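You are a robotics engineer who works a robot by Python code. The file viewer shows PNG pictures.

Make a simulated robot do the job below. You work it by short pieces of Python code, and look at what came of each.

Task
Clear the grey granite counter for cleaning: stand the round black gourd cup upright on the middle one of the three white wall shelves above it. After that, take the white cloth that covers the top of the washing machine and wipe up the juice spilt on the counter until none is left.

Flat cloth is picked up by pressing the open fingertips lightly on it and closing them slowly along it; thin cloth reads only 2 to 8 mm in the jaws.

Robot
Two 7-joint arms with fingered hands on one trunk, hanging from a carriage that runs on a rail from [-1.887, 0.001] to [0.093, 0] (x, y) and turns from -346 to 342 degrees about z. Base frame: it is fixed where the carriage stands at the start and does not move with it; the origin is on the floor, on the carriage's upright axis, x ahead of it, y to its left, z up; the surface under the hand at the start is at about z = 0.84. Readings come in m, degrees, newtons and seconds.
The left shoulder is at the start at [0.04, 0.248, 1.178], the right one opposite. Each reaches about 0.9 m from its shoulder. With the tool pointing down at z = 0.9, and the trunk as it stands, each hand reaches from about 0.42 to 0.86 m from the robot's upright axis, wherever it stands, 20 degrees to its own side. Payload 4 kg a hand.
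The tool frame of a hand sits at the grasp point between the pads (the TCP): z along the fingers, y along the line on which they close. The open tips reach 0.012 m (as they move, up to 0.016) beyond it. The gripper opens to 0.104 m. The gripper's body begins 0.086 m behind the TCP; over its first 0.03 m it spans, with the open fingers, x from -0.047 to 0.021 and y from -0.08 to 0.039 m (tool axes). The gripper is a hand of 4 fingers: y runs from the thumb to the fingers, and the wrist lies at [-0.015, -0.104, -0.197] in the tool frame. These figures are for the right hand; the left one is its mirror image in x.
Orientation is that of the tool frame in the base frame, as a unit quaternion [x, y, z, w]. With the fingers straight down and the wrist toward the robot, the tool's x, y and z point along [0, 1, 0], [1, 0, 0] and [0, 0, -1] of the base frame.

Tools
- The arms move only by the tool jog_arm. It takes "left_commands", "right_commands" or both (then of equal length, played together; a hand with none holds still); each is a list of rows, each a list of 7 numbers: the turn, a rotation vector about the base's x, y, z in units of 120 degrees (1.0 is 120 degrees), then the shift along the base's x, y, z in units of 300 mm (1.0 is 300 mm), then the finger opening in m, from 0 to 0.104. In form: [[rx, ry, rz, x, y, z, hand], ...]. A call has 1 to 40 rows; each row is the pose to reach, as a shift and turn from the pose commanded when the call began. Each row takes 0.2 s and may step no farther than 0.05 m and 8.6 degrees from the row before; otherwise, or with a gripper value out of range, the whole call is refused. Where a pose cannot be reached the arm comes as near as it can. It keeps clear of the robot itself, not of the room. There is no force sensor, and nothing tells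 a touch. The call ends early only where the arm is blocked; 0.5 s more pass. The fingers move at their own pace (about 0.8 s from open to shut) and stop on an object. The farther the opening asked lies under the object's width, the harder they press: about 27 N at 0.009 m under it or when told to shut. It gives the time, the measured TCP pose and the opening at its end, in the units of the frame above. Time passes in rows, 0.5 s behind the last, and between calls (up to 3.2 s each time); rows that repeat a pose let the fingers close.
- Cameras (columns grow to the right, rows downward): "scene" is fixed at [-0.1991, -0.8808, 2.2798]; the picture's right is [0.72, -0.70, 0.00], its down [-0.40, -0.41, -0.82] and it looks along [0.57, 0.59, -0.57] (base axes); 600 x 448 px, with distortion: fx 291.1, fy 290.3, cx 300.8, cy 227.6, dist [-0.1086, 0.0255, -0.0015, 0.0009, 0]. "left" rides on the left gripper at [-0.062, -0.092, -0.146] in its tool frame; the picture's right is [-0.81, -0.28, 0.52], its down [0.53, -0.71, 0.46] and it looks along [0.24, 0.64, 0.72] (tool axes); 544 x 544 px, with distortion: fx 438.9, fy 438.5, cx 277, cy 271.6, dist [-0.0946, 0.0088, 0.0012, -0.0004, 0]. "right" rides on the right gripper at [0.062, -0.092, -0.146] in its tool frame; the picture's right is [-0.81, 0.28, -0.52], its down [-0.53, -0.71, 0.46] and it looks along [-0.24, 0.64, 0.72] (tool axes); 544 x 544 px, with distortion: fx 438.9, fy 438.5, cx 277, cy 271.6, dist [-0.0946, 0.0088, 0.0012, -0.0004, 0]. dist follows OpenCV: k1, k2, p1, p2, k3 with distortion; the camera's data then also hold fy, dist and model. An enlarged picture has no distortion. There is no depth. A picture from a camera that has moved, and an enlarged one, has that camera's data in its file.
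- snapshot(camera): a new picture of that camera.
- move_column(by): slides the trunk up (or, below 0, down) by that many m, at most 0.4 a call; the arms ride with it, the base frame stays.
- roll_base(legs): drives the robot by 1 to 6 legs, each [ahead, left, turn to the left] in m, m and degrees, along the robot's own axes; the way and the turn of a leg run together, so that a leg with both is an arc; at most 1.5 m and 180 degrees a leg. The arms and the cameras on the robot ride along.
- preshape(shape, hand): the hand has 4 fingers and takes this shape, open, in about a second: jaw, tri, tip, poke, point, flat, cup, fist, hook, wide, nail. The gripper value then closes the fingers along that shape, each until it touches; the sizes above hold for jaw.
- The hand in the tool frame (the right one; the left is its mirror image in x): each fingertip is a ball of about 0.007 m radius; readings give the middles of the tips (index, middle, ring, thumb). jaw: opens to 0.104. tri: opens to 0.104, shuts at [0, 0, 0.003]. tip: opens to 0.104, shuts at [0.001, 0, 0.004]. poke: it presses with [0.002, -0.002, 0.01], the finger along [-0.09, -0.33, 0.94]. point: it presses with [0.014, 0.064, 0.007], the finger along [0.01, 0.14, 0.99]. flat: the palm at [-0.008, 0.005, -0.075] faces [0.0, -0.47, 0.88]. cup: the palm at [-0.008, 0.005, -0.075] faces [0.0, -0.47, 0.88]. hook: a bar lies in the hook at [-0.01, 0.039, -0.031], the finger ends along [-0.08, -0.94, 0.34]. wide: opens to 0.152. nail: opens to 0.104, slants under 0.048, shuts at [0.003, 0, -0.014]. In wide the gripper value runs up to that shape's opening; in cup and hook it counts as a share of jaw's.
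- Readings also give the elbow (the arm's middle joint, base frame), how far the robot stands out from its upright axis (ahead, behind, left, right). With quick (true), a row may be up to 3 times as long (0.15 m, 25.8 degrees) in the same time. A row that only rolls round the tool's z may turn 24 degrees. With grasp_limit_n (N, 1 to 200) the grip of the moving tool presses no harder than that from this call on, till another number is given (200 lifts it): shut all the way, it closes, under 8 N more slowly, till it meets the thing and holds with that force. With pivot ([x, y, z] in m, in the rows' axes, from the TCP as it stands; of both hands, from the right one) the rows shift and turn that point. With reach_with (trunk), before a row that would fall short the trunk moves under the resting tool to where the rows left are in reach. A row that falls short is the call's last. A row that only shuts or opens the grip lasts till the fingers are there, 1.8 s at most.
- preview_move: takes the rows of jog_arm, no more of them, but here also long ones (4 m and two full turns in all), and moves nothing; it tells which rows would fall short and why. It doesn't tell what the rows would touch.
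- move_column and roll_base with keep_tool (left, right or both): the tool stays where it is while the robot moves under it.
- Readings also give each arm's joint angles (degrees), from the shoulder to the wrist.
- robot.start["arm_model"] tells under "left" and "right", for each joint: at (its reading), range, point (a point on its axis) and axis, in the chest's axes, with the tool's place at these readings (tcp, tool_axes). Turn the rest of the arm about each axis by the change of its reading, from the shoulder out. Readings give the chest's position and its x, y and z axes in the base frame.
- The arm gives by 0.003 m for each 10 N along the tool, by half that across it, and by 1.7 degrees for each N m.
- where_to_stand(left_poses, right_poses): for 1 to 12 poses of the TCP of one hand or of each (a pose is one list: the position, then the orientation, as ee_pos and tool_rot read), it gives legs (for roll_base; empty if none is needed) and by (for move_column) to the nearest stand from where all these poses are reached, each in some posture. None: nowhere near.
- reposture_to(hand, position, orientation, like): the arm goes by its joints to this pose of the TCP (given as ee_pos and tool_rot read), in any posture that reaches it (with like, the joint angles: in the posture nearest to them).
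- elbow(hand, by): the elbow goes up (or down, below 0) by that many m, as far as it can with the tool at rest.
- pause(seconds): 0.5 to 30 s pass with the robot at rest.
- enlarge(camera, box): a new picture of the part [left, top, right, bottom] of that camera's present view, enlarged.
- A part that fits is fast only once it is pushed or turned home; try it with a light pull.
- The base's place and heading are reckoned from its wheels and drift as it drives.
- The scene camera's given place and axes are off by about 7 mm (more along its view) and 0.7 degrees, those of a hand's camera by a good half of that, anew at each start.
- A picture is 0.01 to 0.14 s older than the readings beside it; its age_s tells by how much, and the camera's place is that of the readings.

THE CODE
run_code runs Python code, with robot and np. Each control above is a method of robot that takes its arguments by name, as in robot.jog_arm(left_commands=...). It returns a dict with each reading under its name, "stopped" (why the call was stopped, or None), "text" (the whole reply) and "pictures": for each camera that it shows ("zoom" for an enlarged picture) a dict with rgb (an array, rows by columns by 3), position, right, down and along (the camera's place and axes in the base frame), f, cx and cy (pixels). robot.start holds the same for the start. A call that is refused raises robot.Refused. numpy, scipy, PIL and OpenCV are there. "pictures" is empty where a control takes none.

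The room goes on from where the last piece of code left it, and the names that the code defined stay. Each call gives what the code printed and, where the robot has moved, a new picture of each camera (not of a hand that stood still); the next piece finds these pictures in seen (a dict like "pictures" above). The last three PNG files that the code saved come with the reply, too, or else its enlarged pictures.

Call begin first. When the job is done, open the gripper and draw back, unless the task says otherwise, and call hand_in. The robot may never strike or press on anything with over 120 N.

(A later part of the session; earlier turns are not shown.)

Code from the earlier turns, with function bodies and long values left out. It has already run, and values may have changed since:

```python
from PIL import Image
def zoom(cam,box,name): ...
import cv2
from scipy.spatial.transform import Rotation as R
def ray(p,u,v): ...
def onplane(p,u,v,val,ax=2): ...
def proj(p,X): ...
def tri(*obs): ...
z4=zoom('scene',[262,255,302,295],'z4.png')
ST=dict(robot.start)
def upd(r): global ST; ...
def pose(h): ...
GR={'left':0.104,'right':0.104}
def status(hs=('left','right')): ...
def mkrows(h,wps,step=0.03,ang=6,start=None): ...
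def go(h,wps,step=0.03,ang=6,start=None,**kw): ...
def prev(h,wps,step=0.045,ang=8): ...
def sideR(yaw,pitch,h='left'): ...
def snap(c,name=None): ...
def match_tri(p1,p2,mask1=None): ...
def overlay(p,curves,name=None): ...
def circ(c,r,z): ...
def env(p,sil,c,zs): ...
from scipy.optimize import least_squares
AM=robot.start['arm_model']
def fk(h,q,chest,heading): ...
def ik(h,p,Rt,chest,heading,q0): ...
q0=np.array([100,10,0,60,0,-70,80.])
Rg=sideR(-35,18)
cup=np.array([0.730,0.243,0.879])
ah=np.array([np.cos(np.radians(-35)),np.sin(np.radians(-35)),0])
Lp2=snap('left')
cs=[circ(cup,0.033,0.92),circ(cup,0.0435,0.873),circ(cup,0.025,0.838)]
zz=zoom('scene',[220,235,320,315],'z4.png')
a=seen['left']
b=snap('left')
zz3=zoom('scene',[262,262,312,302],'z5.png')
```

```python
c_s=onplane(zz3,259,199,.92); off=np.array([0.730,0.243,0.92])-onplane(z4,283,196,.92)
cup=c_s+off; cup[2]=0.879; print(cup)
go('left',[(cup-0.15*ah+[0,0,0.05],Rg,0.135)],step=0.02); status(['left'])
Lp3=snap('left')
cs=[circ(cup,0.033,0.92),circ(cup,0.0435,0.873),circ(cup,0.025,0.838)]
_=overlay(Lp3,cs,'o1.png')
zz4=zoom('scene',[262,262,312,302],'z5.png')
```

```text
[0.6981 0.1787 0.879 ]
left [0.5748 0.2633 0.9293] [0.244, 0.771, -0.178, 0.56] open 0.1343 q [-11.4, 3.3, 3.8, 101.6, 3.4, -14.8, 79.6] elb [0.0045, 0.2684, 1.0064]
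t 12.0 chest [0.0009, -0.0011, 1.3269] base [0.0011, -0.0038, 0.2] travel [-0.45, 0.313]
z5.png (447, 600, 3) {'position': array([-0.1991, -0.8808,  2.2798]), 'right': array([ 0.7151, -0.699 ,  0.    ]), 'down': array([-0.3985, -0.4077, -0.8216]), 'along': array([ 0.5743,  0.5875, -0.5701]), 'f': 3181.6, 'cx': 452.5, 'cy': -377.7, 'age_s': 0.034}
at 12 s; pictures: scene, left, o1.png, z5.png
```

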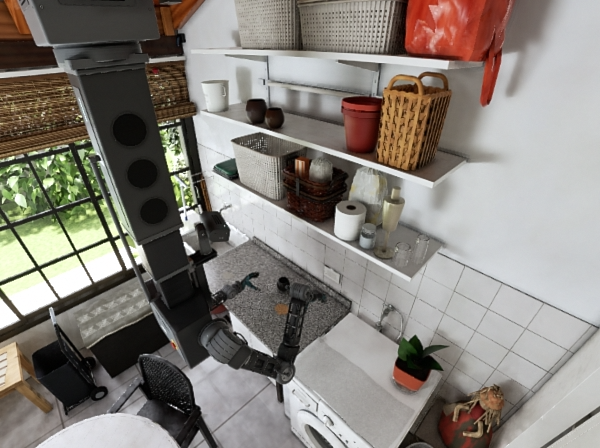

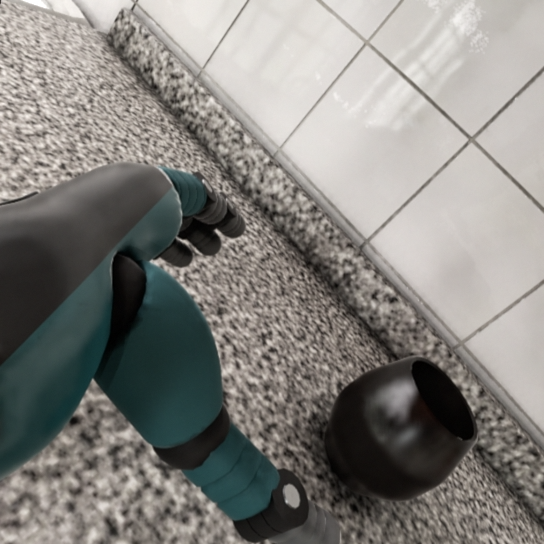

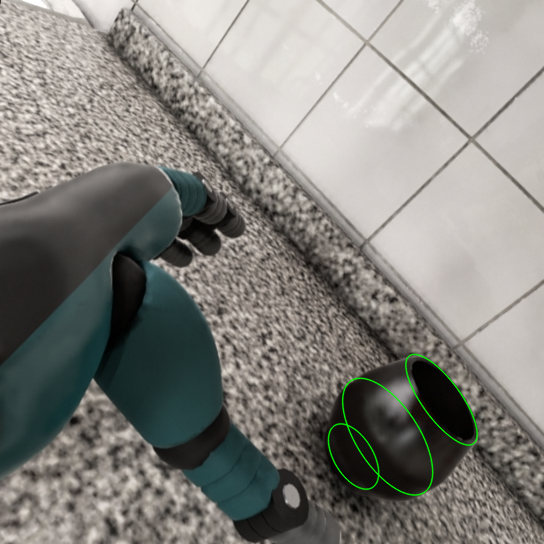

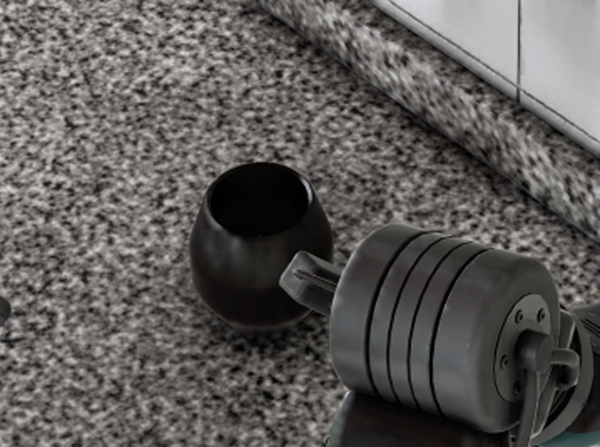

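```python
go('left',[(cup-0.055*ah+[0,0,0.004],Rg,0.135)],step=0.015); status(['left'])
Lp4=snap('left')
_=overlay(Lp4,cs,'o1.png')
zz4=zoom('scene',[245,262,305,307],'z5.png')
```

```text
left [0.6531 0.2101 0.8826] [0.241, 0.772, -0.176, 0.562] open 0.1343 q [3.7, -4.6, 3.0, 78.6, -18.5, -6.6, 93.0] elb [0.0922, 0.2246, 1.0079]
t 14.1 chest [0.0007, -0.0013, 1.3272] base [0.0011, -0.0038, 0.2] travel [-0.45, 0.313]
z5.png (447, 600, 3) {'position': array([-0.1991, -0.8808,  2.2798]), 'right': array([ 0.7151, -0.699 ,  0.    ]), 'down': array([-0.3985, -0.4077, -0.8216]), 'along': array([ 0.5743,  0.5875, -0.5701]), 'f': 2814.7, 'cx': 553.1, 'cy': -334.1, 'age_s': 0.034}
at 14 s; pictures: scene, left, o1.png, z5.png
```

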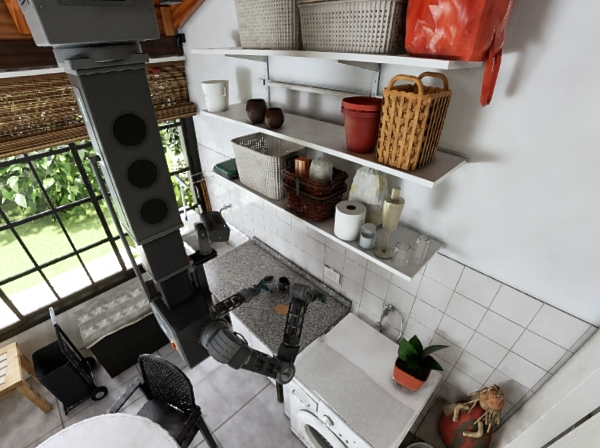

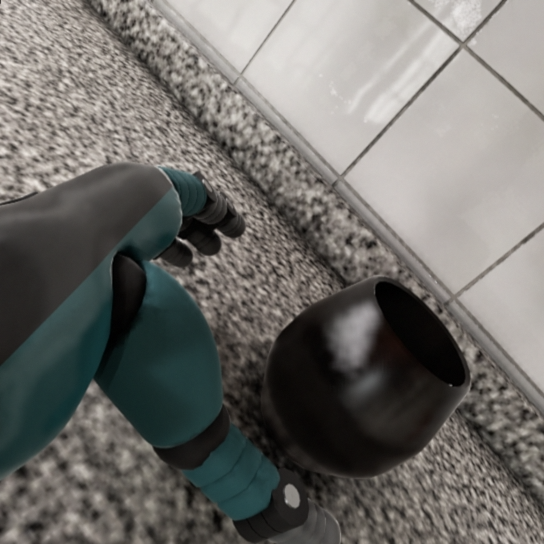

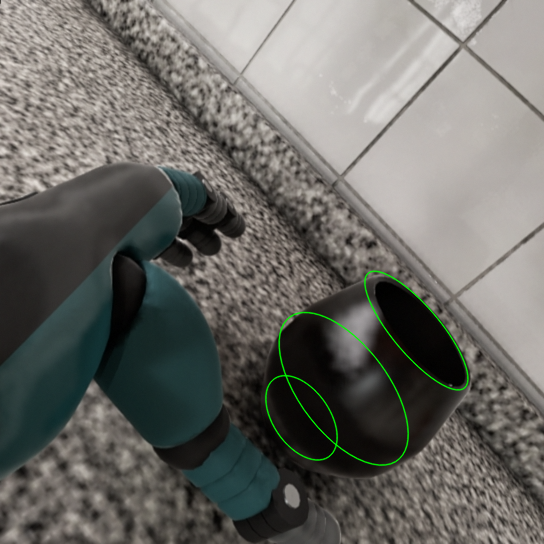

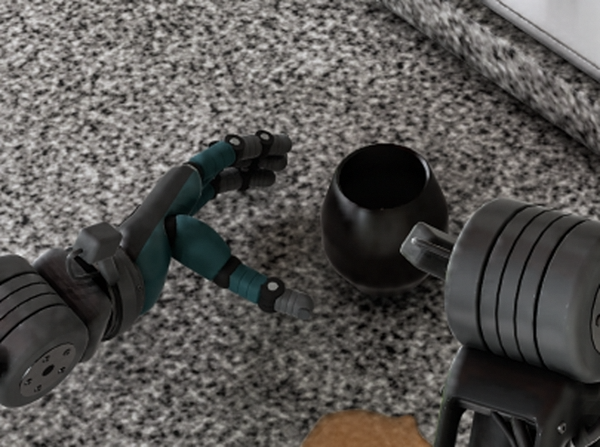

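```python
cup=np.array([0.697,0.177,0.878])
go('left',[(cup+0.005*ah,Rg,0.135)],step=0.012); status(['left'])
a=snap('left')
p0,R0=pose('left')
r=upd(robot.jog_arm(left_commands=[[0,0,0,0,0,0,g] for g in (0.12,0.108,0.098,0.09,0.083,0.074,0.074)],grasp_limit_n=22)); GR['left']=0.074
status(['left']); print(ST['left_fingertips'])
b=snap('left')
Image.fromarray(np.hstack([overlay(a,cs),overlay(b,cs)])).save('o1.png')
zz4=zoom('scene',[245,262,305,307],'z5.png')
```

```text
left [0.7007 0.1743 0.8766] [0.241, 0.772, -0.176, 0.561] open 0.1343 q [13.9, -11.4, 8.5, 65.4, -30.6, -2.6, 96.4] elb [0.1448, 0.1875, 1.0241]
t 15.8 chest [0.0007, -0.0012, 1.3271] base [0.0011, -0.0038, 0.2] travel [-0.45, 0.313]
left [0.7008 0.1743 0.8767] [0.245, 0.771, -0.178, 0.56] open 0.0897 q [13.8, -10.5, 7.4, 65.4, -29.8, -2.8, 96.9] elb [0.143, 0.1928, 1.0241]
t 18.9 chest [0.0007, -0.0012, 1.3271] base [0.0011, -0.0038, 0.2] travel [-0.45, 0.313]
[[-0.006, 0.0498, 0.0051], [0.0109, 0.0481, 0.0044], [0.0266, 0.0466, 0.0002], [-0.0002, -0.0476, 0.005]]
z5.png (447, 600, 3) {'position': array([-0.1991, -0.8808,  2.2798]), 'right': array([ 0.7151, -0.699 ,  0.    ]), 'down': array([-0.3985, -0.4077, -0.8216]), 'along': array([ 0.5743,  0.5875, -0.5701]), 'f': 2814.7, 'cx': 553.1, 'cy': -334.1, 'age_s': 0.034}
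at 19 s; pictures: scene, left, o1.png, z5.png
```

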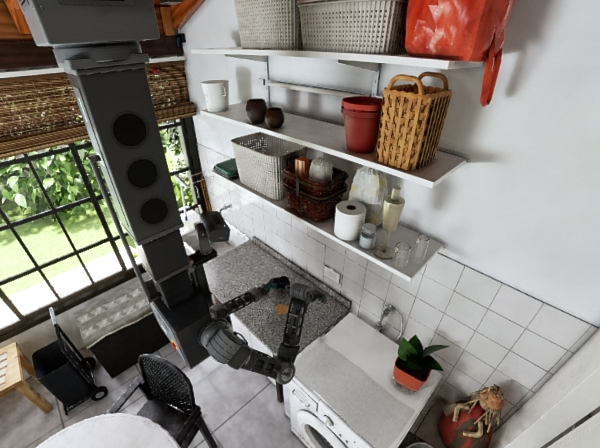

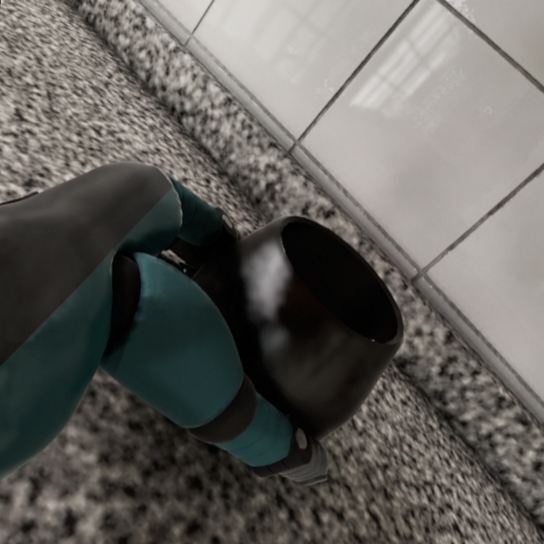

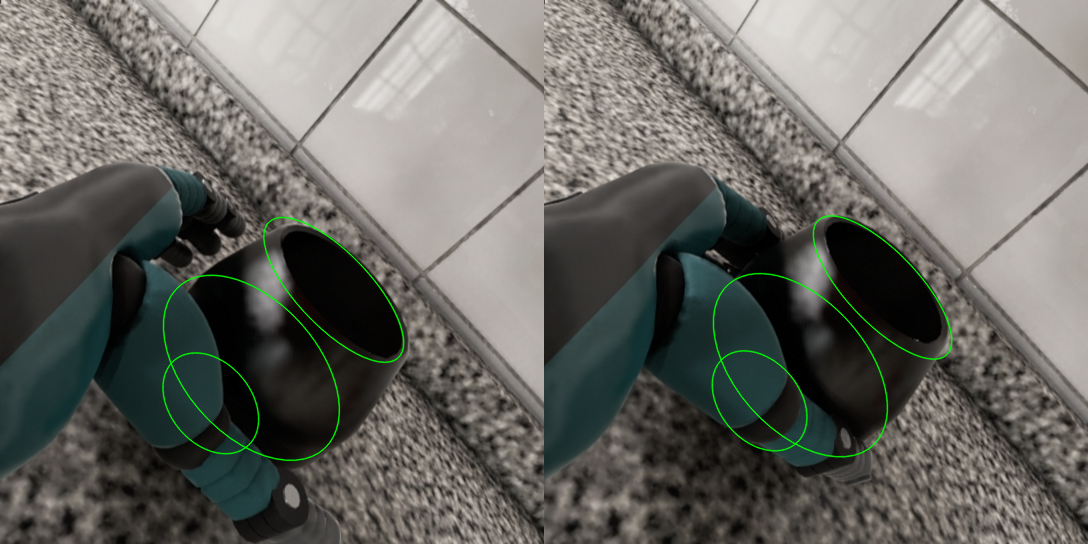

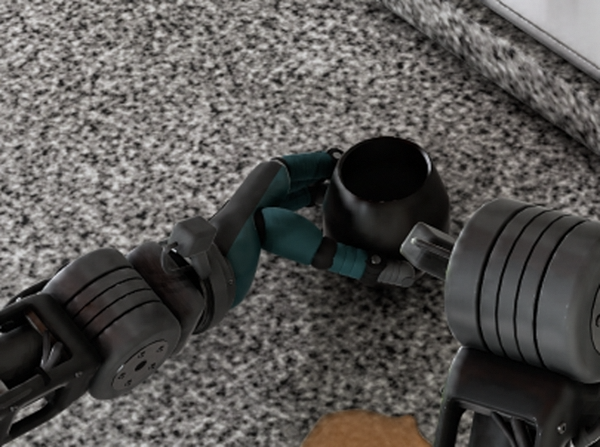

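```python
grasp_p,grasp_R=pose('left'); grasp_img=b
go('left',[(grasp_p+[0,0,0.05],None)],step=0.008); status(['left']); print(ST['left_fingertips'])
c_=snap('left')
Image.fromarray(np.hstack([b['rgb'],c_['rgb']])).save('o1.png')
zz4=zoom('scene',[245,255,305,300],'z5.png')
```

```text
left [0.7002 0.1751 0.9277] [0.244, 0.772, -0.178, 0.56] open 0.0897 q [11.5, -3.0, -4.1, 76.6, -33.5, -14.9, 111.6] elb [0.1356, 0.2281, 1.0164]
t 20.7 chest [0.0007, -0.0011, 1.3265] base [0.0011, -0.0038, 0.2] travel [-0.45, 0.313]
[[-0.006, 0.0498, 0.0051], [0.0109, 0.0481, 0.0044], [0.0266, 0.0466, 0.0002], [-0.0002, -0.0476, 0.005]]
z5.png (447, 600, 3) {'position': array([-0.1991, -0.8808,  2.2798]), 'right': array([ 0.7151, -0.699 ,  0.    ]), 'down': array([-0.3985, -0.4077, -0.8216]), 'along': array([ 0.5743,  0.5875, -0.5701]), 'f': 2831.6, 'cx': 554.1, 'cy': -268.2, 'age_s': 0.034}
at 21 s; pictures: scene, left, o1.png, z5.png
```

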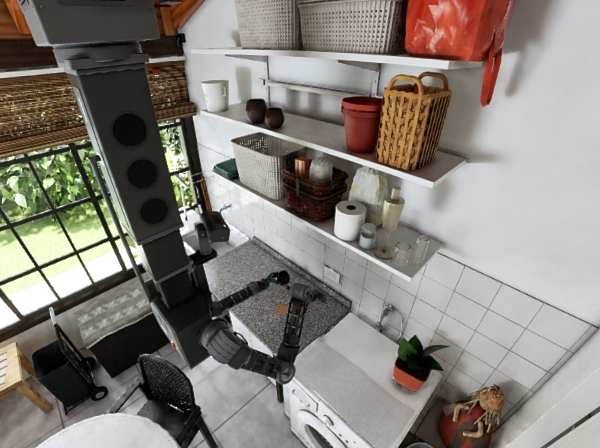

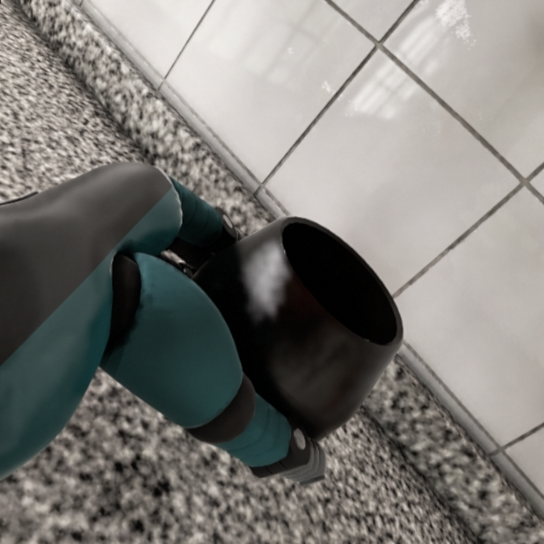

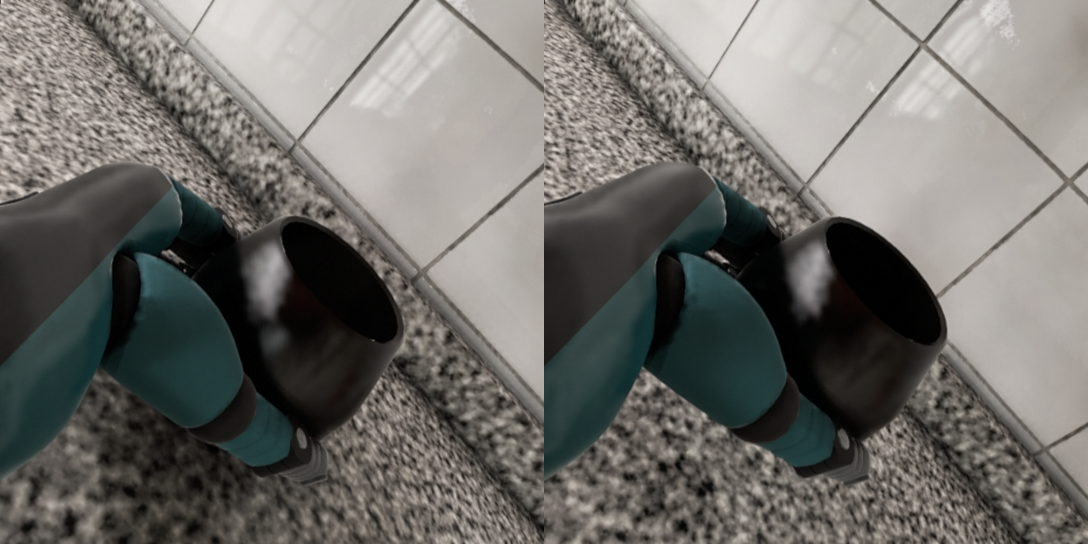

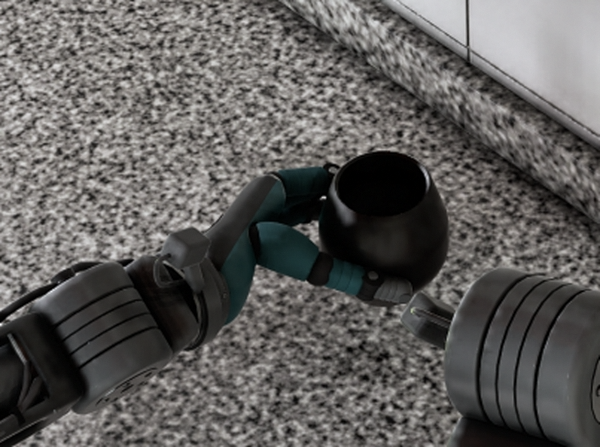

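```python
go('right',[([0.43,-0.32,1.11],None)])
go('left',[([0.66,0.19,1.0],None),([0.50,0.16,1.25],None)],step=0.025); status()
for bx,hd in[(0,0),(0,-15),(-0.05,-15),(0,-30),(-0.05,-30),(0.04,0)]:
  for yaw in(-35,-55,-70):
    out=[]
    for P in([0.50,0.0,1.80],[0.51,-0.02,2.0],[0.69,-0.04,1.99],[0.69,-0.04,1.95]):
        q,e,pts=ik('left',np.array(P),sideR(yaw,18),[bx,0,1.635],hd,np.array([100,10,0,70,0,-90,80.]))
        out.append((round(e),round(q[3]),round(q[5]),round(q[1])))
    print(bx,hd,yaw,out,pts[3])
```

```text
left [0.5139 0.1612 1.2306] [0.244, 0.771, -0.178, 0.56] open 0.0893 q [5.5, 12.8, -16.9, 143.9, -15.1, -75.2, 101.6] elb [0.099, 0.3137, 1.0136]
right [ 0.4293 -0.3201  1.11  ] [0.707, 0.707, 0.0, 0.0] open 0.1038 q [6.1, 25.2, 11.5, 138.2, 28.8, -107.0, 11.9] elb [0.1022, -0.3921, 1.0418]
t 25.9 chest [0.0007, -0.0013, 1.3269] base [0.0011, -0.0038, 0.2] travel [-0.45, 0.313]
0 0 -35 [(1, 120, -113, -21), (0, 85, -113, 2), (0, 46, -83, -20), (0, 57, -86, -19)] [0.3366 0.1343 1.7075]
0 0 -55 [(0, 124, -109, -6), (0, 90, -110, -17), (0, 52, -78, -17), (0, 62, -81, -16)] [0.3469 0.1538 1.6908]
0 0 -70 [(0, 123, -103, -7), (0, 88, -106, -16), (0, 46, -75, -15), (0, 57, -78, -15)] [0.3485 0.1636 1.6974]
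0 -15 -35 [(7, 130, -113, -21), (0, 94, -113, 26), (0, 67, -97, -6), (0, 76, -98, -5)] [0.4044 0.1122 1.6748]
0 -15 -55 [(0, 134, -113, 30), (0, 99, -113, 19), (0, 71, -92, -3), (0, 79, -93, -3)] [0.4112 0.127  1.6608]
0 -15 -70 [(0, 133, -113, 8), (0, 98, -113, 8), (0, 67, -90, -2), (0, 76, -91, -2)] [0.4135 0.1348 1.6636]
-0.05 -15 -35 [(0, 124, -113, -12), (0, 89, -113, 22), (0, 54, -87, -6), (0, 64, -89, -5)] [0.3525 0.1139 1.6911]
-0.05 -15 -55 [(0, 128, -112, 2), (0, 93, -113, 0), (0, 58, -83, -3), (0, 68, -84, -2)] [0.3605 0.1307 1.6784]
-0.05 -15 -70 [(0, 126, -109, 0), (0, 92, -111, -4), (0, 53, -80, -1), (0, 63, -82, -1)] [0.3623 0.1405 1.6861]
0 -30 -35 [(3, 139, -113, -21), (17, 103, -113, -21), (0, 82, -106, 8), (0, 90, -107, 9)] [0.4608 0.0742 1.6555]
0 -30 -55 [(4, 142, -113, 60), (0, 106, -113, 45), (0, 85, -103, 10), (0, 93, -103, 10)] [0.4649 0.0835 1.646 ]
0 -30 -70 [(0, 142, -113, 41), (0, 106, -113, 38), (0, 82, -102, 10), (0, 90, -102, 10)] [0.4667 0.089  1.6492]
-0.05 -30 -35 [(0, 134, -113, -13), (0, 98, -113, -16), (0, 73, -98, 9), (0, 81, -99, 10)] [0.412  0.0785 1.6619]
-0.05 -30 -55 [(0, 137, -113, 49), (0, 102, -113, -20), (0, 75, -95, 11), (0, 83, -96, 11)] [0.4168 0.0902 1.6539]
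-0.05 -30 -70 [(0, 135, -113, 28), (0, 100, -113, 30), (0, 71, -94, 12), (0, 79, -95, 12)] [0.4189 0.0979 1.6605]
0.04 0 -35 [(22, 127, -113, -21), (0, 90, -113, 9), (0, 58, -92, -20), (0, 68, -94, -19)] [0.3806 0.1356 1.6912]
0.04 0 -55 [(0, 130, -113, 6), (0, 95, -113, -4), (0, 63, -86, -17), (0, 72, -88, -16)] [0.3895 0.1536 1.6737]
0.04 0 -70 [(0, 129, -109, -7), (0, 94, -112, -17), (0, 60, -84, -16), (0, 69, -85, -15)] [0.3917 0.1618 1.6754]
at 26 s; pictures: scene, right, left
```

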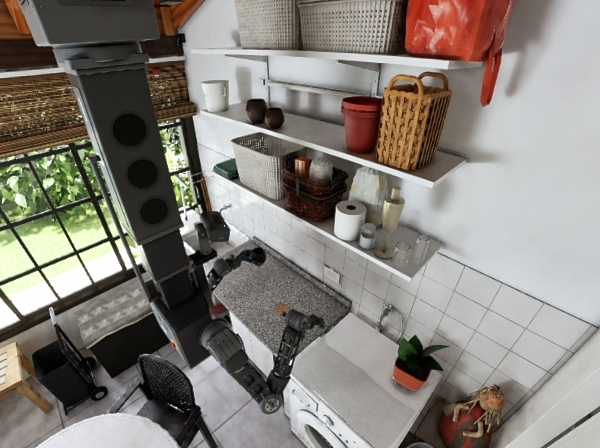

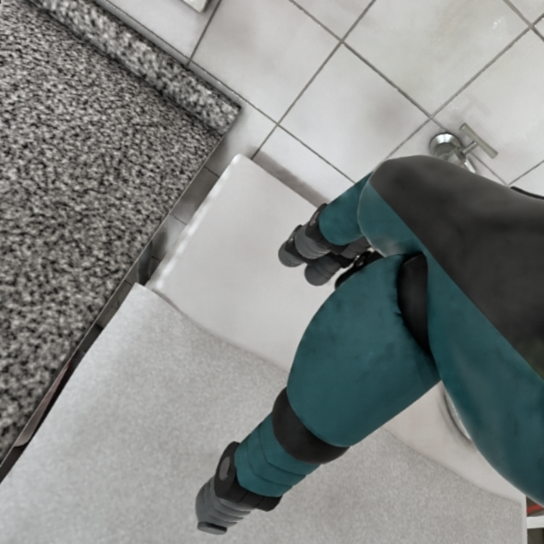

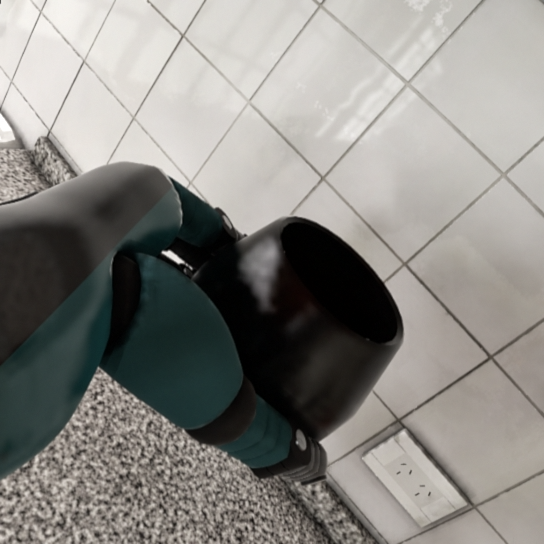

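```python
upd(robot.move_column(by=0.10)); 
r=upd(robot.roll_base(legs=[[-0.15,0,0]])); status()
upd(robot.move_column(by=0.205)); status()
Rs=sideR(-50,18)
prev('left',[([0.47,0.10,1.62],Rs),([0.47,0.03,1.85],Rs),([0.47,0.0,2.0],Rs)])
```

```text
left [0.3646 0.1619 1.3304] [0.243, 0.771, -0.178, 0.561] open 0.0893 q [5.7, 13.1, -17.0, 143.9, -15.0, -75.3, 102.0] elb [-0.0497, 0.3114, 1.1126]
right [ 0.2808 -0.3202  1.2098] [0.706, 0.708, 0.0, 0.0] open 0.1038 q [6.2, 25.0, 11.5, 138.2, 28.7, -107.1, 11.7] elb [-0.0485, -0.39, 1.1402]
t 29.3 chest [-0.15, -0.0005, 1.4264] base [-0.1516, 0.0024, -0.5] travel [-0.549, 0.214]
left [0.3636 0.1613 1.5363] [0.243, 0.772, -0.178, 0.56] open 0.0893 q [5.9, 13.1, -17.1, 143.9, -15.0, -75.6, 101.9] elb [-0.0487, 0.3163, 1.3188]
right [ 0.2806 -0.3211  1.4156] [0.706, 0.708, 0.0, 0.0] open 0.1038 q [6.4, 25.0, 11.6, 138.2, 28.7, -107.3, 11.7] elb [-0.0477, -0.3925, 1.3437]
t 32.4 chest [-0.1504, 0.0006, 1.6311] base [-0.1536, 0.0021, -0.1] travel [-0.754, 0.009]
every row is in reach
left fingertips at the last pose, as now bent (base frame): [[0.514, 0.027, 2.004], [0.508, 0.031, 1.988], [0.501, 0.036, 1.974], [0.438, -0.033, 1.998]]
at 32 s; pictures: scene, right, left
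```

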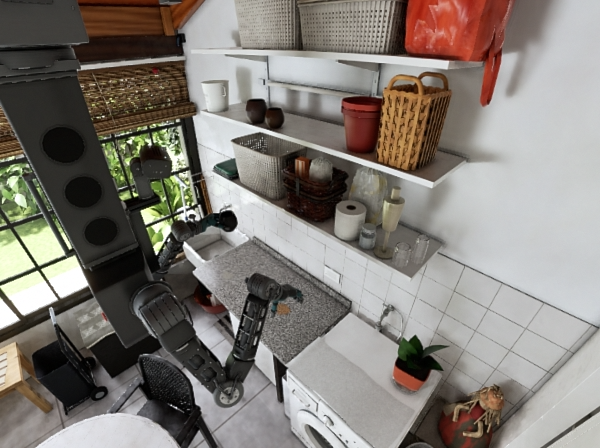

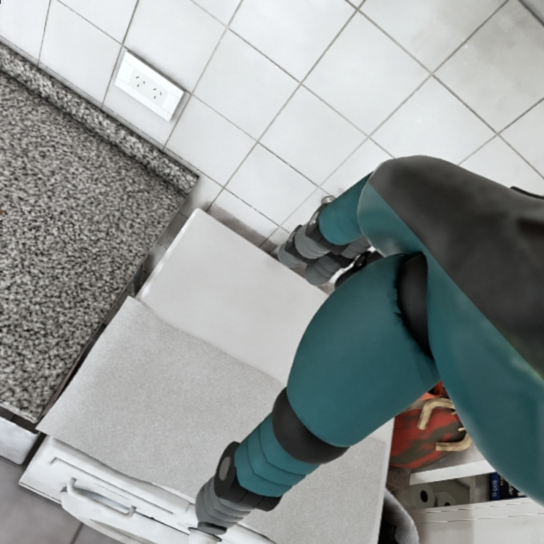

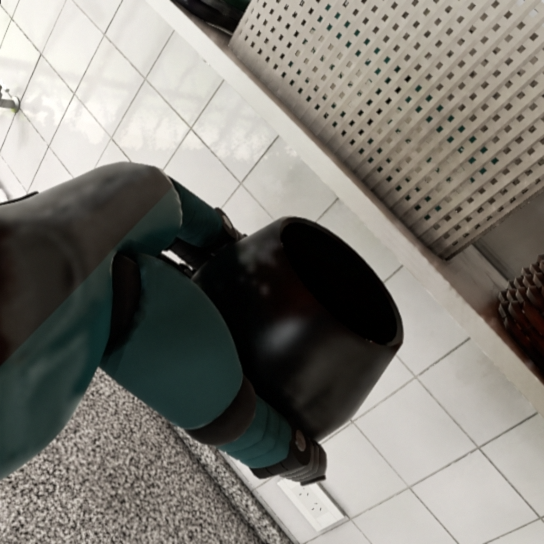

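```python
R_high=dict(seen)['right']
go('left',[([0.44,0.10,1.62],Rs),([0.44,0.03,1.86],Rs)],step=0.025); status(['left'])
A1=snap('left','a1.png')
go('left',[([0.45,0.0,2.0],Rs)],step=0.02); status(['left'])
A2=snap('left')
zs1=zoom('scene',[180,60,400,230],'z2.png')
```

```text
left [0.4426 0.0294 1.8603] [0.344, 0.732, -0.249, 0.533] open 0.0893 q [81.8, 13.2, -32.6, 104.3, 24.2, -95.3, 112.6] elb [0.2076, 0.3069, 1.6151]
t 36.7 chest [-0.1511, 0.0001, 1.6322] base [-0.1536, 0.0021, -0.1] travel [-0.754, 0.009]
left [0.4477 0.0005 1.9978] [0.342, 0.734, -0.247, 0.532] open 0.0891 q [110.1, 10.1, -43.1, 75.9, 38.6, -89.5, 114.2] elb [0.1853, 0.2844, 1.7644]
t 38.8 chest [-0.1511, 0.0002, 1.6323] base [-0.1536, 0.0021, -0.1] travel [-0.754, 0.009]
z2.png (447, 600, 3) {'position': array([-0.1991, -0.8808,  2.2798]), 'right': array([ 0.7151, -0.699 ,  0.    ]), 'down': array([-0.3985, -0.4077, -0.8216]), 'along': array([ 0.5743,  0.5875, -0.5701]), 'f': 724.2, 'cx': 329.6, 'cy': 440.3, 'age_s': 0.02}
at 39 s; pictures: scene, left, a1.png, z2.png
```

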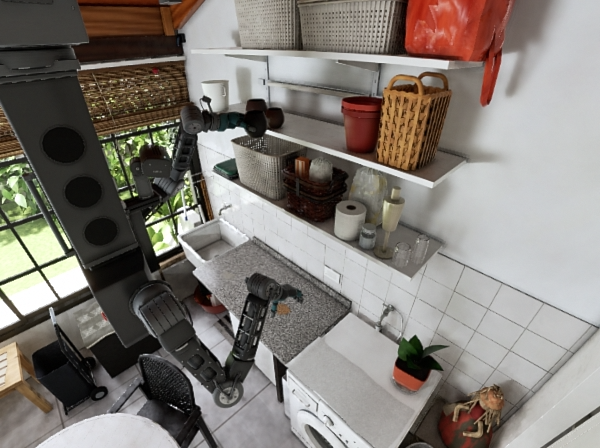

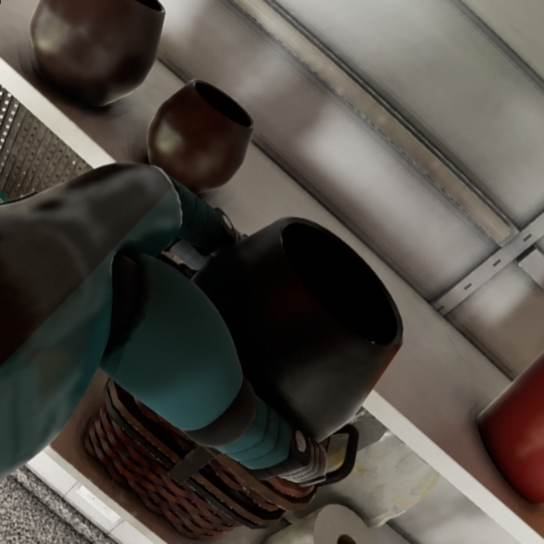

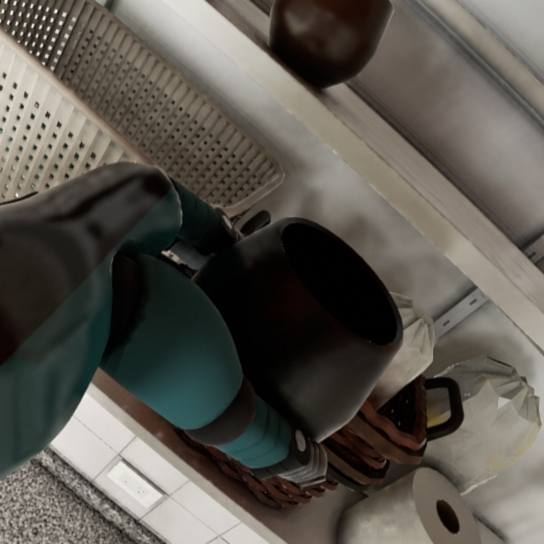

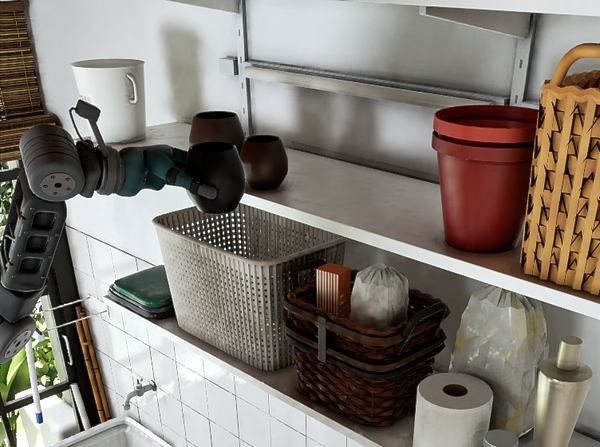

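```python
def projN(p,X):
    X=X-np.array(p['position'])
    x=X@p['right'];y=X@p['down'];z=X@p['along']
    bad=z<1e-3; z=np.where(bad,1,z); x=x/z;y=y/z
    if 'dist' in p:
        k1,k2,p1,p2,k3=p['dist'];r2=x*x+y*y; bad|=r2>2.2
        k=1+k1*r2+k2*r2*r2+k3*r2**3
        x,y=x*k+2*p1*x*y+p2*(r2+2*x*x),y*k+p1*(r2+2*y*y)+2*p2*x*y
    u=p['f']*x+p['cx'];v=p.get('fy',p['f'])*y+p['cy']
    return np.where(bad,-10,u).astype(np.float32),np.where(bad,-10,v).astype(np.float32)
def virt(p,along,f=450,W=700,H=700,up=(0,0,1)):
    a=np.array(along,float);a/=np.linalg.norm(a);r=np.cross(a,up);r/=np.linalg.norm(r);d=np.cross(a,r)
    uu,vv=np.meshgrid(np.arange(W),np.arange(H))
    X=np.array(p['position'])+a+((uu-W/2)/f)[...,None]*r+((vv-H/2)/f)[...,None]*d
    u,v=projN(p,X)
    return dict(rgb=cv2.remap(p['rgb'],u,v,cv2.INTER_CUBIC),position=np.array(p['position']),right=r,down=d,along=a,f=f,cx=W/2,cy=H/2)
V1=virt(A1,[1,0,0],H=500);V2=virt(A2,[1,0,0],H=700)
Image.fromarray(V1['rgb']).save('v1.png');Image.fromarray(V2['rgb']).save('v2.png')
print(V1['position'],V2['position'])
for V,cols,rg in((V1,(300,450,520),(240,310)),(V2,(200,560,600),(470,560))):
    for c in cols:
        g=V['rgb'][rg[0]:rg[1],c-5:c+5].mean((1,2)); dg=np.diff(g)
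        idx=[i for i in range(1,len(dg)-1) if abs(dg[i])>4 and abs(dg[i])>=abs(dg[i-1]) and abs(dg[i])>=abs(dg[i+1])]
        print(c,[(i+rg[0]+.5,round(dg[i])) for i in idx])
```

```text
[0.2943 0.0637 1.9625] [0.3013 0.0329 2.1039]
300 [(274.5, 5), (279.5, 23), (282.5, 9), (284.5, 7), (290.5, -5), (296.5, -10), (306.5, 19)]
450 [(267.5, -5), (270.5, -7), (276.5, -11), (279.5, 38), (298.5, -6), (300.5, 5), (306.5, -14)]
520 [(267.5, -5), (271.5, -6), (276.5, -9), (279.5, 31), (305.5, -9), (307.5, 13)]
200 [(486.5, 6), (535.5, 7)]
560 [(473.5, -6), (477.5, -7), (484.5, -8), (487.5, 26)]
600 [(473.5, -7), (477.5, -10), (484.5, -10), (487.5, 30)]
at 39 s; pictures: v1.png, v2.png
```

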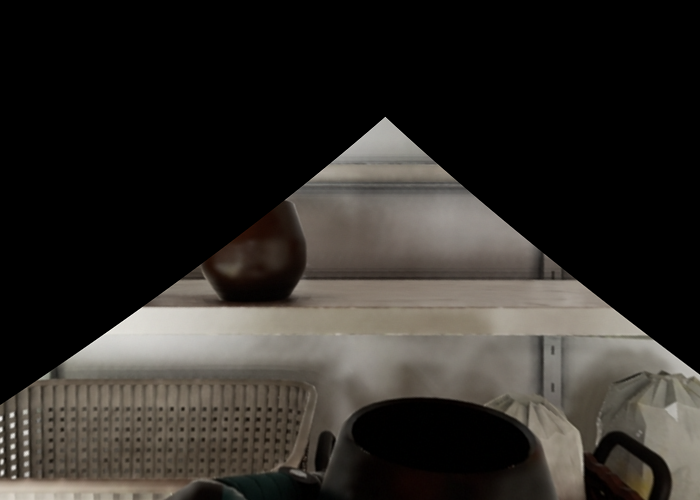

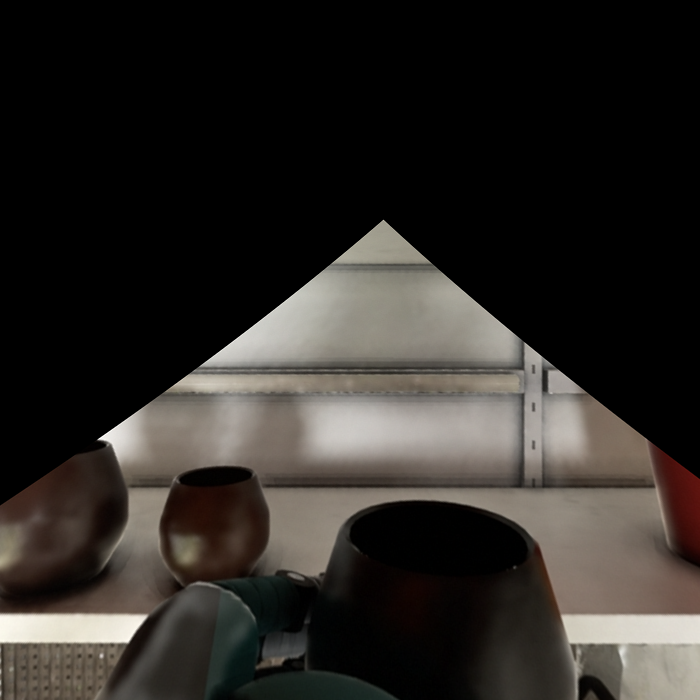

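```python
def edge(V1,v1,V2,v2):
    s1=-(v1-V1['cy'])/V1['f'];s2=-(v2-V2['cy'])/V2['f']
    p1=V1['position'];p2=V2['position']
    x=(p2[2]-p1[2]+s1*p1[0]-s2*p2[0])/(s1-s2); return x,p1[2]+s1*(x-p1[0])
print('front top',edge(V1,307,V2,614.5),'front bottom',edge(V1,335,V2,643),'back',edge(V1,279.5,V2,487.5),'rod',edge(V1,172,V2,381))
h=edge(V1,307,V2,614.5)[1]
print('brown cup',tri((V1,254,258),(V2,214,528)), onplane(V2,269,528,0.68,0))
print('red pot edge',onplane(V2,668,548,h), onplane(V2,650,445,0.72,0))
print('upright',tri((V1,553,351),(V2,533,520)))
```

```text
front top (np.float64(0.6098734939759036), np.float64(1.9225273574297188)) front bottom (np.float64(0.6100740384615385), np.float64(1.9028537927350426)) back (np.float64(0.8923787037037035), np.float64(1.9232926183127572)) rod (np.float64(0.8800522935779815), np.float64(2.0640303975535166))
brown cup (array([0.6755, 0.1455, 1.9558]), [0.00048004203891727557, 0.00048004203891720206]) [0.68   0.1011 1.9541]
red pot edge [ 0.7135 -0.2584  1.9225] [ 0.72   -0.2462  2.0155]
upright (array([ 1.204 , -0.3404,  1.7604]), [0.0059370281943624224, 0.005937028194362518])
at 39 s; pictures: none, as the robot has not moved
```

```python
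go('left',[([0.45,-0.03,2.003],Rs)],step=0.015)
upd(robot.roll_base(legs=[[0.19,0,0]])); status()
prev('left',[([0.715,-0.06,1.99],Rs),([0.715,-0.06,1.955],Rs)])
print(ik('left',np.array([0.715,-0.06,1.99]),Rs,ST['chest position'],0,np.array(ST['left_joint angles'])))
zs1=zoom('scene',[200,70,400,220],'z2.png')
```

```text
left [ 0.6409 -0.0288  2.0034] [0.341, 0.734, -0.247, 0.533] open 0.0891 q [111.9, 5.7, -44.0, 71.3, 36.8, -88.5, 115.1] elb [0.3732, 0.2588, 1.7735]
right [ 0.47   -0.3211  1.4164] [0.706, 0.708, 0.0, 0.0] open 0.1038 q [6.1, 25.1, 11.6, 138.2, 28.7, -107.1, 11.7] elb [0.1424, -0.3909, 1.3453]
t 41.6 chest [0.0387, 0.0001, 1.6329] base [0.0389, 0.0007, 0.2] travel [-0.755, 0.008]
every row is in reach
left fingertips at the last pose, as now bent (base frame): [[0.756, -0.033, 1.96], [0.75, -0.031, 1.945], [0.743, -0.025, 1.931], [0.68, -0.094, 1.955]]
(array([113.2837,  -1.936 , -46.3435,  52.1491,  34.7196, -75.6774,
       110.9094]), np.float64(0.00013286150645278188), array([[0.0787, 0.1766, 1.6329],
       [0.0787, 0.2484, 1.6329],
       [0.168 , 0.2451, 1.6714],
       [0.3675, 0.2152, 1.7803],
       [0.4326, 0.1615, 1.8609],
       [0.5114, 0.0201, 2.0366],
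       [0.5636, 0.0093, 2.0231]]))
z2.png (447, 600, 3) {'position': array([-0.1991, -0.8808,  2.2798]), 'right': array([ 0.7151, -0.699 ,  0.    ]), 'down': array([-0.3985, -0.4077, -0.8216]), 'along': array([ 0.5743,  0.5875, -0.5701]), 'f': 827.0, 'cx': 302.9, 'cy': 468.3, 'age_s': 0.02}
at 42 s; pictures: scene, right, left, z2.png
```

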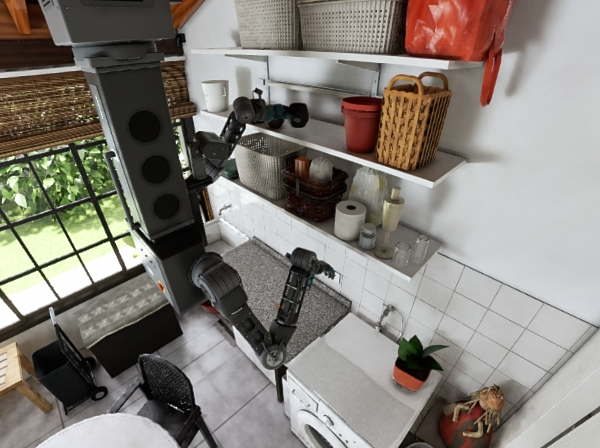

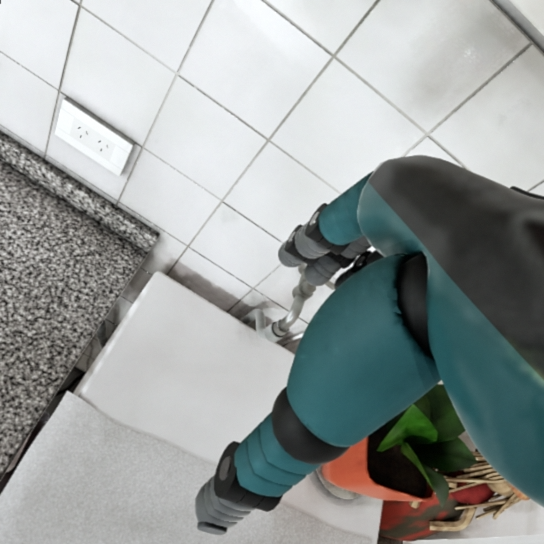

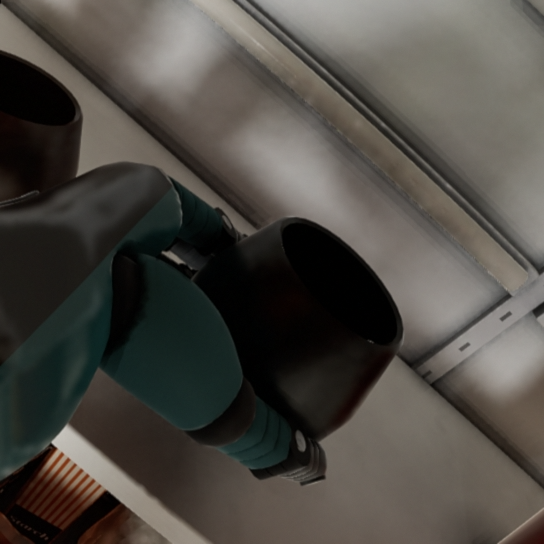

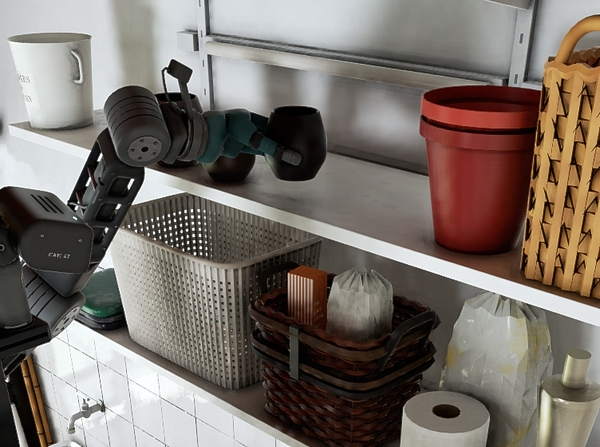

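```python
A3=dict(seen)['left']
Rs2=R.from_euler('z',-15,degrees=True)*grasp_R
go('left',[([0.712,-0.06,1.995],Rs2),([0.712,-0.06,1.972],Rs2)],step=0.012); status(['left'])
A4=snap('left')
V3=virt(A3,[1,0,0],H=1100);V4=virt(A4,[1,0,0],H=1100)
for V,c,rg in((V3,600,(700,900)),(V4,600,(700,900))):
    g=V['rgb'][rg[0]:rg[1],c-5:c+5].mean((1,2)); dg=np.diff(g)
    idx=[i for i in range(1,len(dg)-1) if abs(dg[i])>4 and abs(dg[i])>=abs(dg[i-1]) and abs(dg[i])>=abs(dg[i+1])]
    print(c,[(i+rg[0]+.5,round(dg[i]),round(onplane(V,c,i+rg[0]+.5,0.892,0)[2],4)) for i in idx])
zs1=zoom('scene',[275,95,335,140],'z2.png')
```

```text
left [ 0.7106 -0.0625  1.9736] [0.345, 0.732, -0.25, 0.532] open 0.0891 q [111.6, 0.8, -49.1, 57.8, 36.4, -76.4, 113.7] elb [0.371, 0.2305, 1.7728]
t 44.4 chest [0.0391, 0.0005, 1.6315] base [0.039, -0.0018, 0.1] travel [-0.755, 0.008]
600 [(718.5, -4, np.float64(1.9578)), (741.5, -4, np.float64(1.9374)), (751.5, -4, np.float64(1.9286)), (754.5, -4, np.float64(1.9259)), (757.5, 22, np.float64(1.9233))]
600 [(743.5, -6, np.float64(1.9371)), (756.5, -5, np.float64(1.9276)), (761.5, 13, np.float64(1.924))]
z2.png (447, 600, 3) {'position': array([-0.1991, -0.8808,  2.2798]), 'right': array([ 0.7151, -0.699 ,  0.    ]), 'down': array([-0.3985, -0.4077, -0.8216]), 'along': array([ 0.5743,  0.5875, -0.5701]), 'f': 2749.1, 'cx': 260.0, 'cy': 1283.0, 'age_s': 0.02}
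at 44 s; pictures: scene, left, z2.png
```

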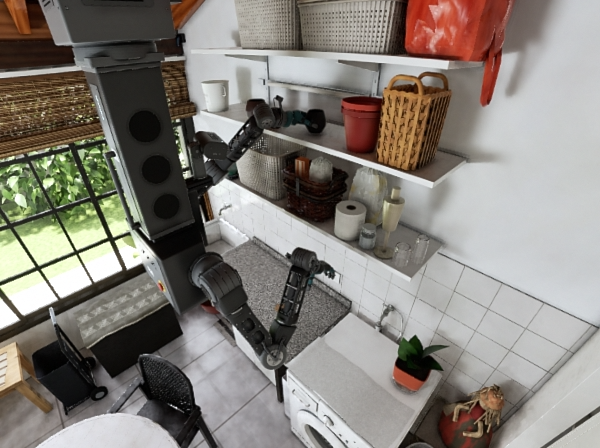

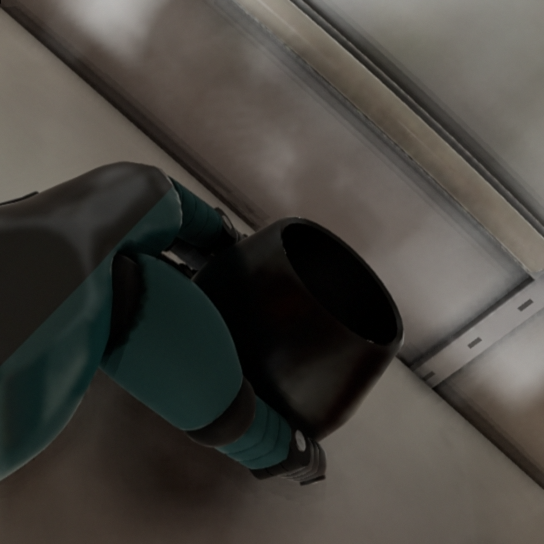

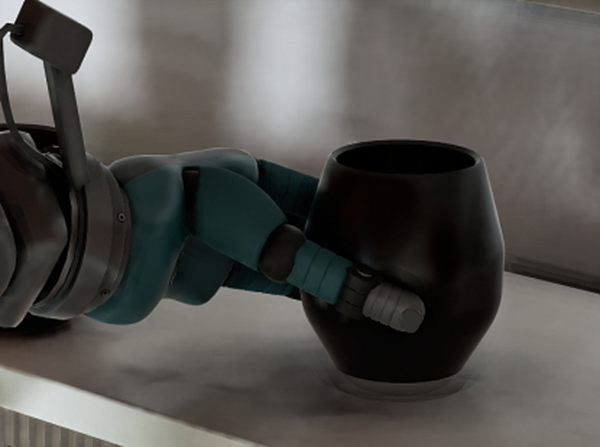

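```python
def rel(h,d,rv=(0,0,0),n=1,g=None,**kw):
    g=GR[h] if g is None else g
    rows=[[float(a) for a in list(np.array(rv)/120*(i+1)/n)+list(np.array(d)/0.3*(i+1)/n)+[g]] for i in range(n)]
    GR[h]=g
    return upd(robot.jog_arm(**{h+'_commands':rows},**kw))
def pitch(h):
    return np.degrees(np.arcsin(-pose(h)[1].as_matrix()[2,2]))
ims=[]
for i in range(4):
    rel('left',[0,0,-0.003])
    print(i,pose('left')[0],round(pitch('left'),2),ST['left_fingertips'][3],ST['left_opening'])
    p=robot.enlarge(camera='scene',box=[295,115,335,140])['pictures']['zoom']; ims.append(p['rgb'])
Image.fromarray(np.vstack([np.hstack(ims[:2]),np.hstack(ims[2:])])).save('o1.png')
```

```text
0 [ 0.7096 -0.0605  1.971 ] 18.01 [-0.0002, -0.0463, 0.0041] 0.0891
1 [ 0.7105 -0.0602  1.9686] 18.01 [-0.0002, -0.0463, 0.0041] 0.0891
2 [ 0.7111 -0.0596  1.9667] 17.98 [-0.0002, -0.0463, 0.0041] 0.0891
3 [ 0.7098 -0.0608  1.9648] 17.87 [-0.002, -0.0472, 0.0037] 0.089
at 47 s; pictures: scene, left, o1.png
```

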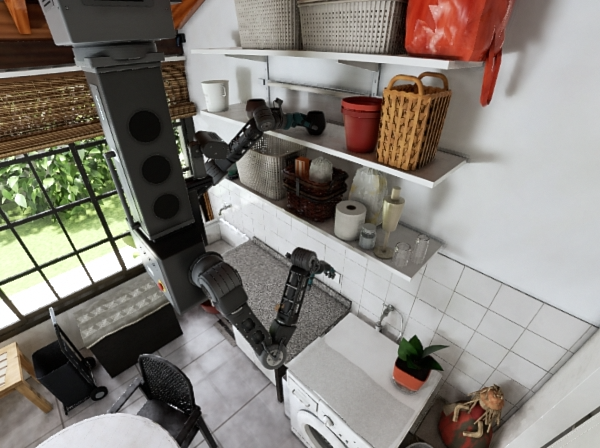

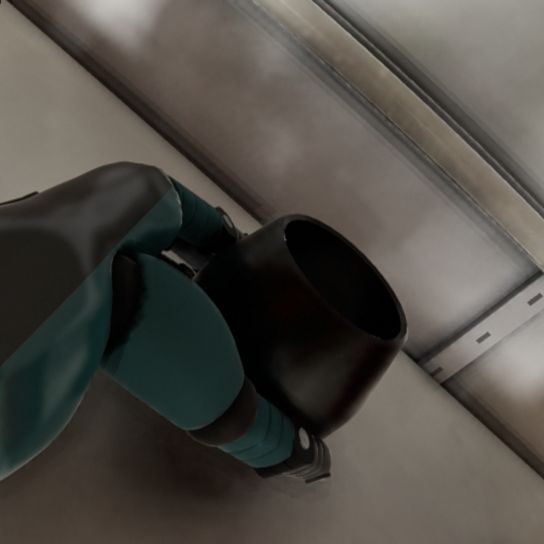

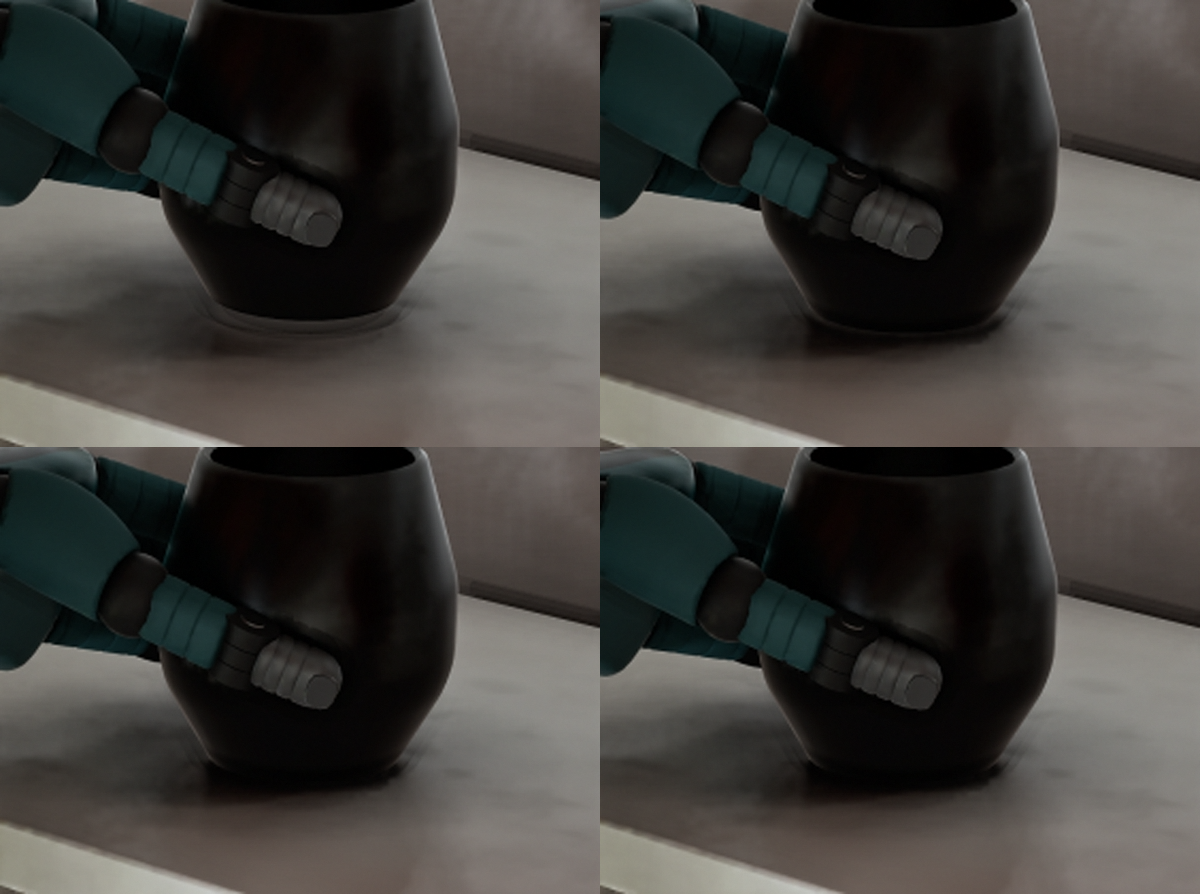

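```python
rel('left',[0,0,0.002])
upd(robot.jog_arm(left_commands=[[0,0,0,0,0,0,g] for g in (0.082,0.088,0.094,0.102,0.112,0.124,0.135)])); GR['left']=0.135
status(['left'])
a=snap('left')
p,_=pose('left')
a2=np.array([np.cos(np.radians(-50)),np.sin(np.radians(-50)),0])
go('left',[(p-0.04*a2+[0,0,0.008],None),(p-0.085*a2+[0,0,0.03],None)],step=0.01); status(['left'])
b=snap('left')
Image.fromarray(np.hstack([a['rgb'],b['rgb']])).save('o1.png')
zs1=zoom('scene',[255,85,355,160],'z2.png')
```

```text
left [ 0.7118 -0.0612  1.9639] [0.345, 0.733, -0.25, 0.531] open 0.1345 q [110.5, 2.2, -50.7, 60.4, 36.9, -76.3, 115.3] elb [0.3761, 0.2381, 1.7673]
t 50.2 chest [0.0393, -0.0005, 1.6337] base [0.039, -0.0018, 0.1] travel [-0.755, 0.008]
left [0.6557 0.0054 1.9953] [0.345, 0.732, -0.249, 0.531] open 0.1345 q [110.9, 11.9, -46.5, 74.1, 41.6, -85.5, 114.5] elb [0.3706, 0.2965, 1.7678]
t 52.9 chest [0.0393, -0.0004, 1.6332] base [0.039, -0.0018, 0.1] travel [-0.755, 0.008]
z2.png (447, 600, 3) {'position': array([-0.1991, -0.8808,  2.2798]), 'right': array([ 0.7151, -0.699 ,  0.    ]), 'down': array([-0.3985, -0.4077, -0.8216]), 'along': array([ 0.5743,  0.5875, -0.5701]), 'f': 1652.1, 'cx': 275.6, 'cy': 833.6, 'age_s': 0.021}
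at 53 s; pictures: scene, left, o1.png, z2.png
```

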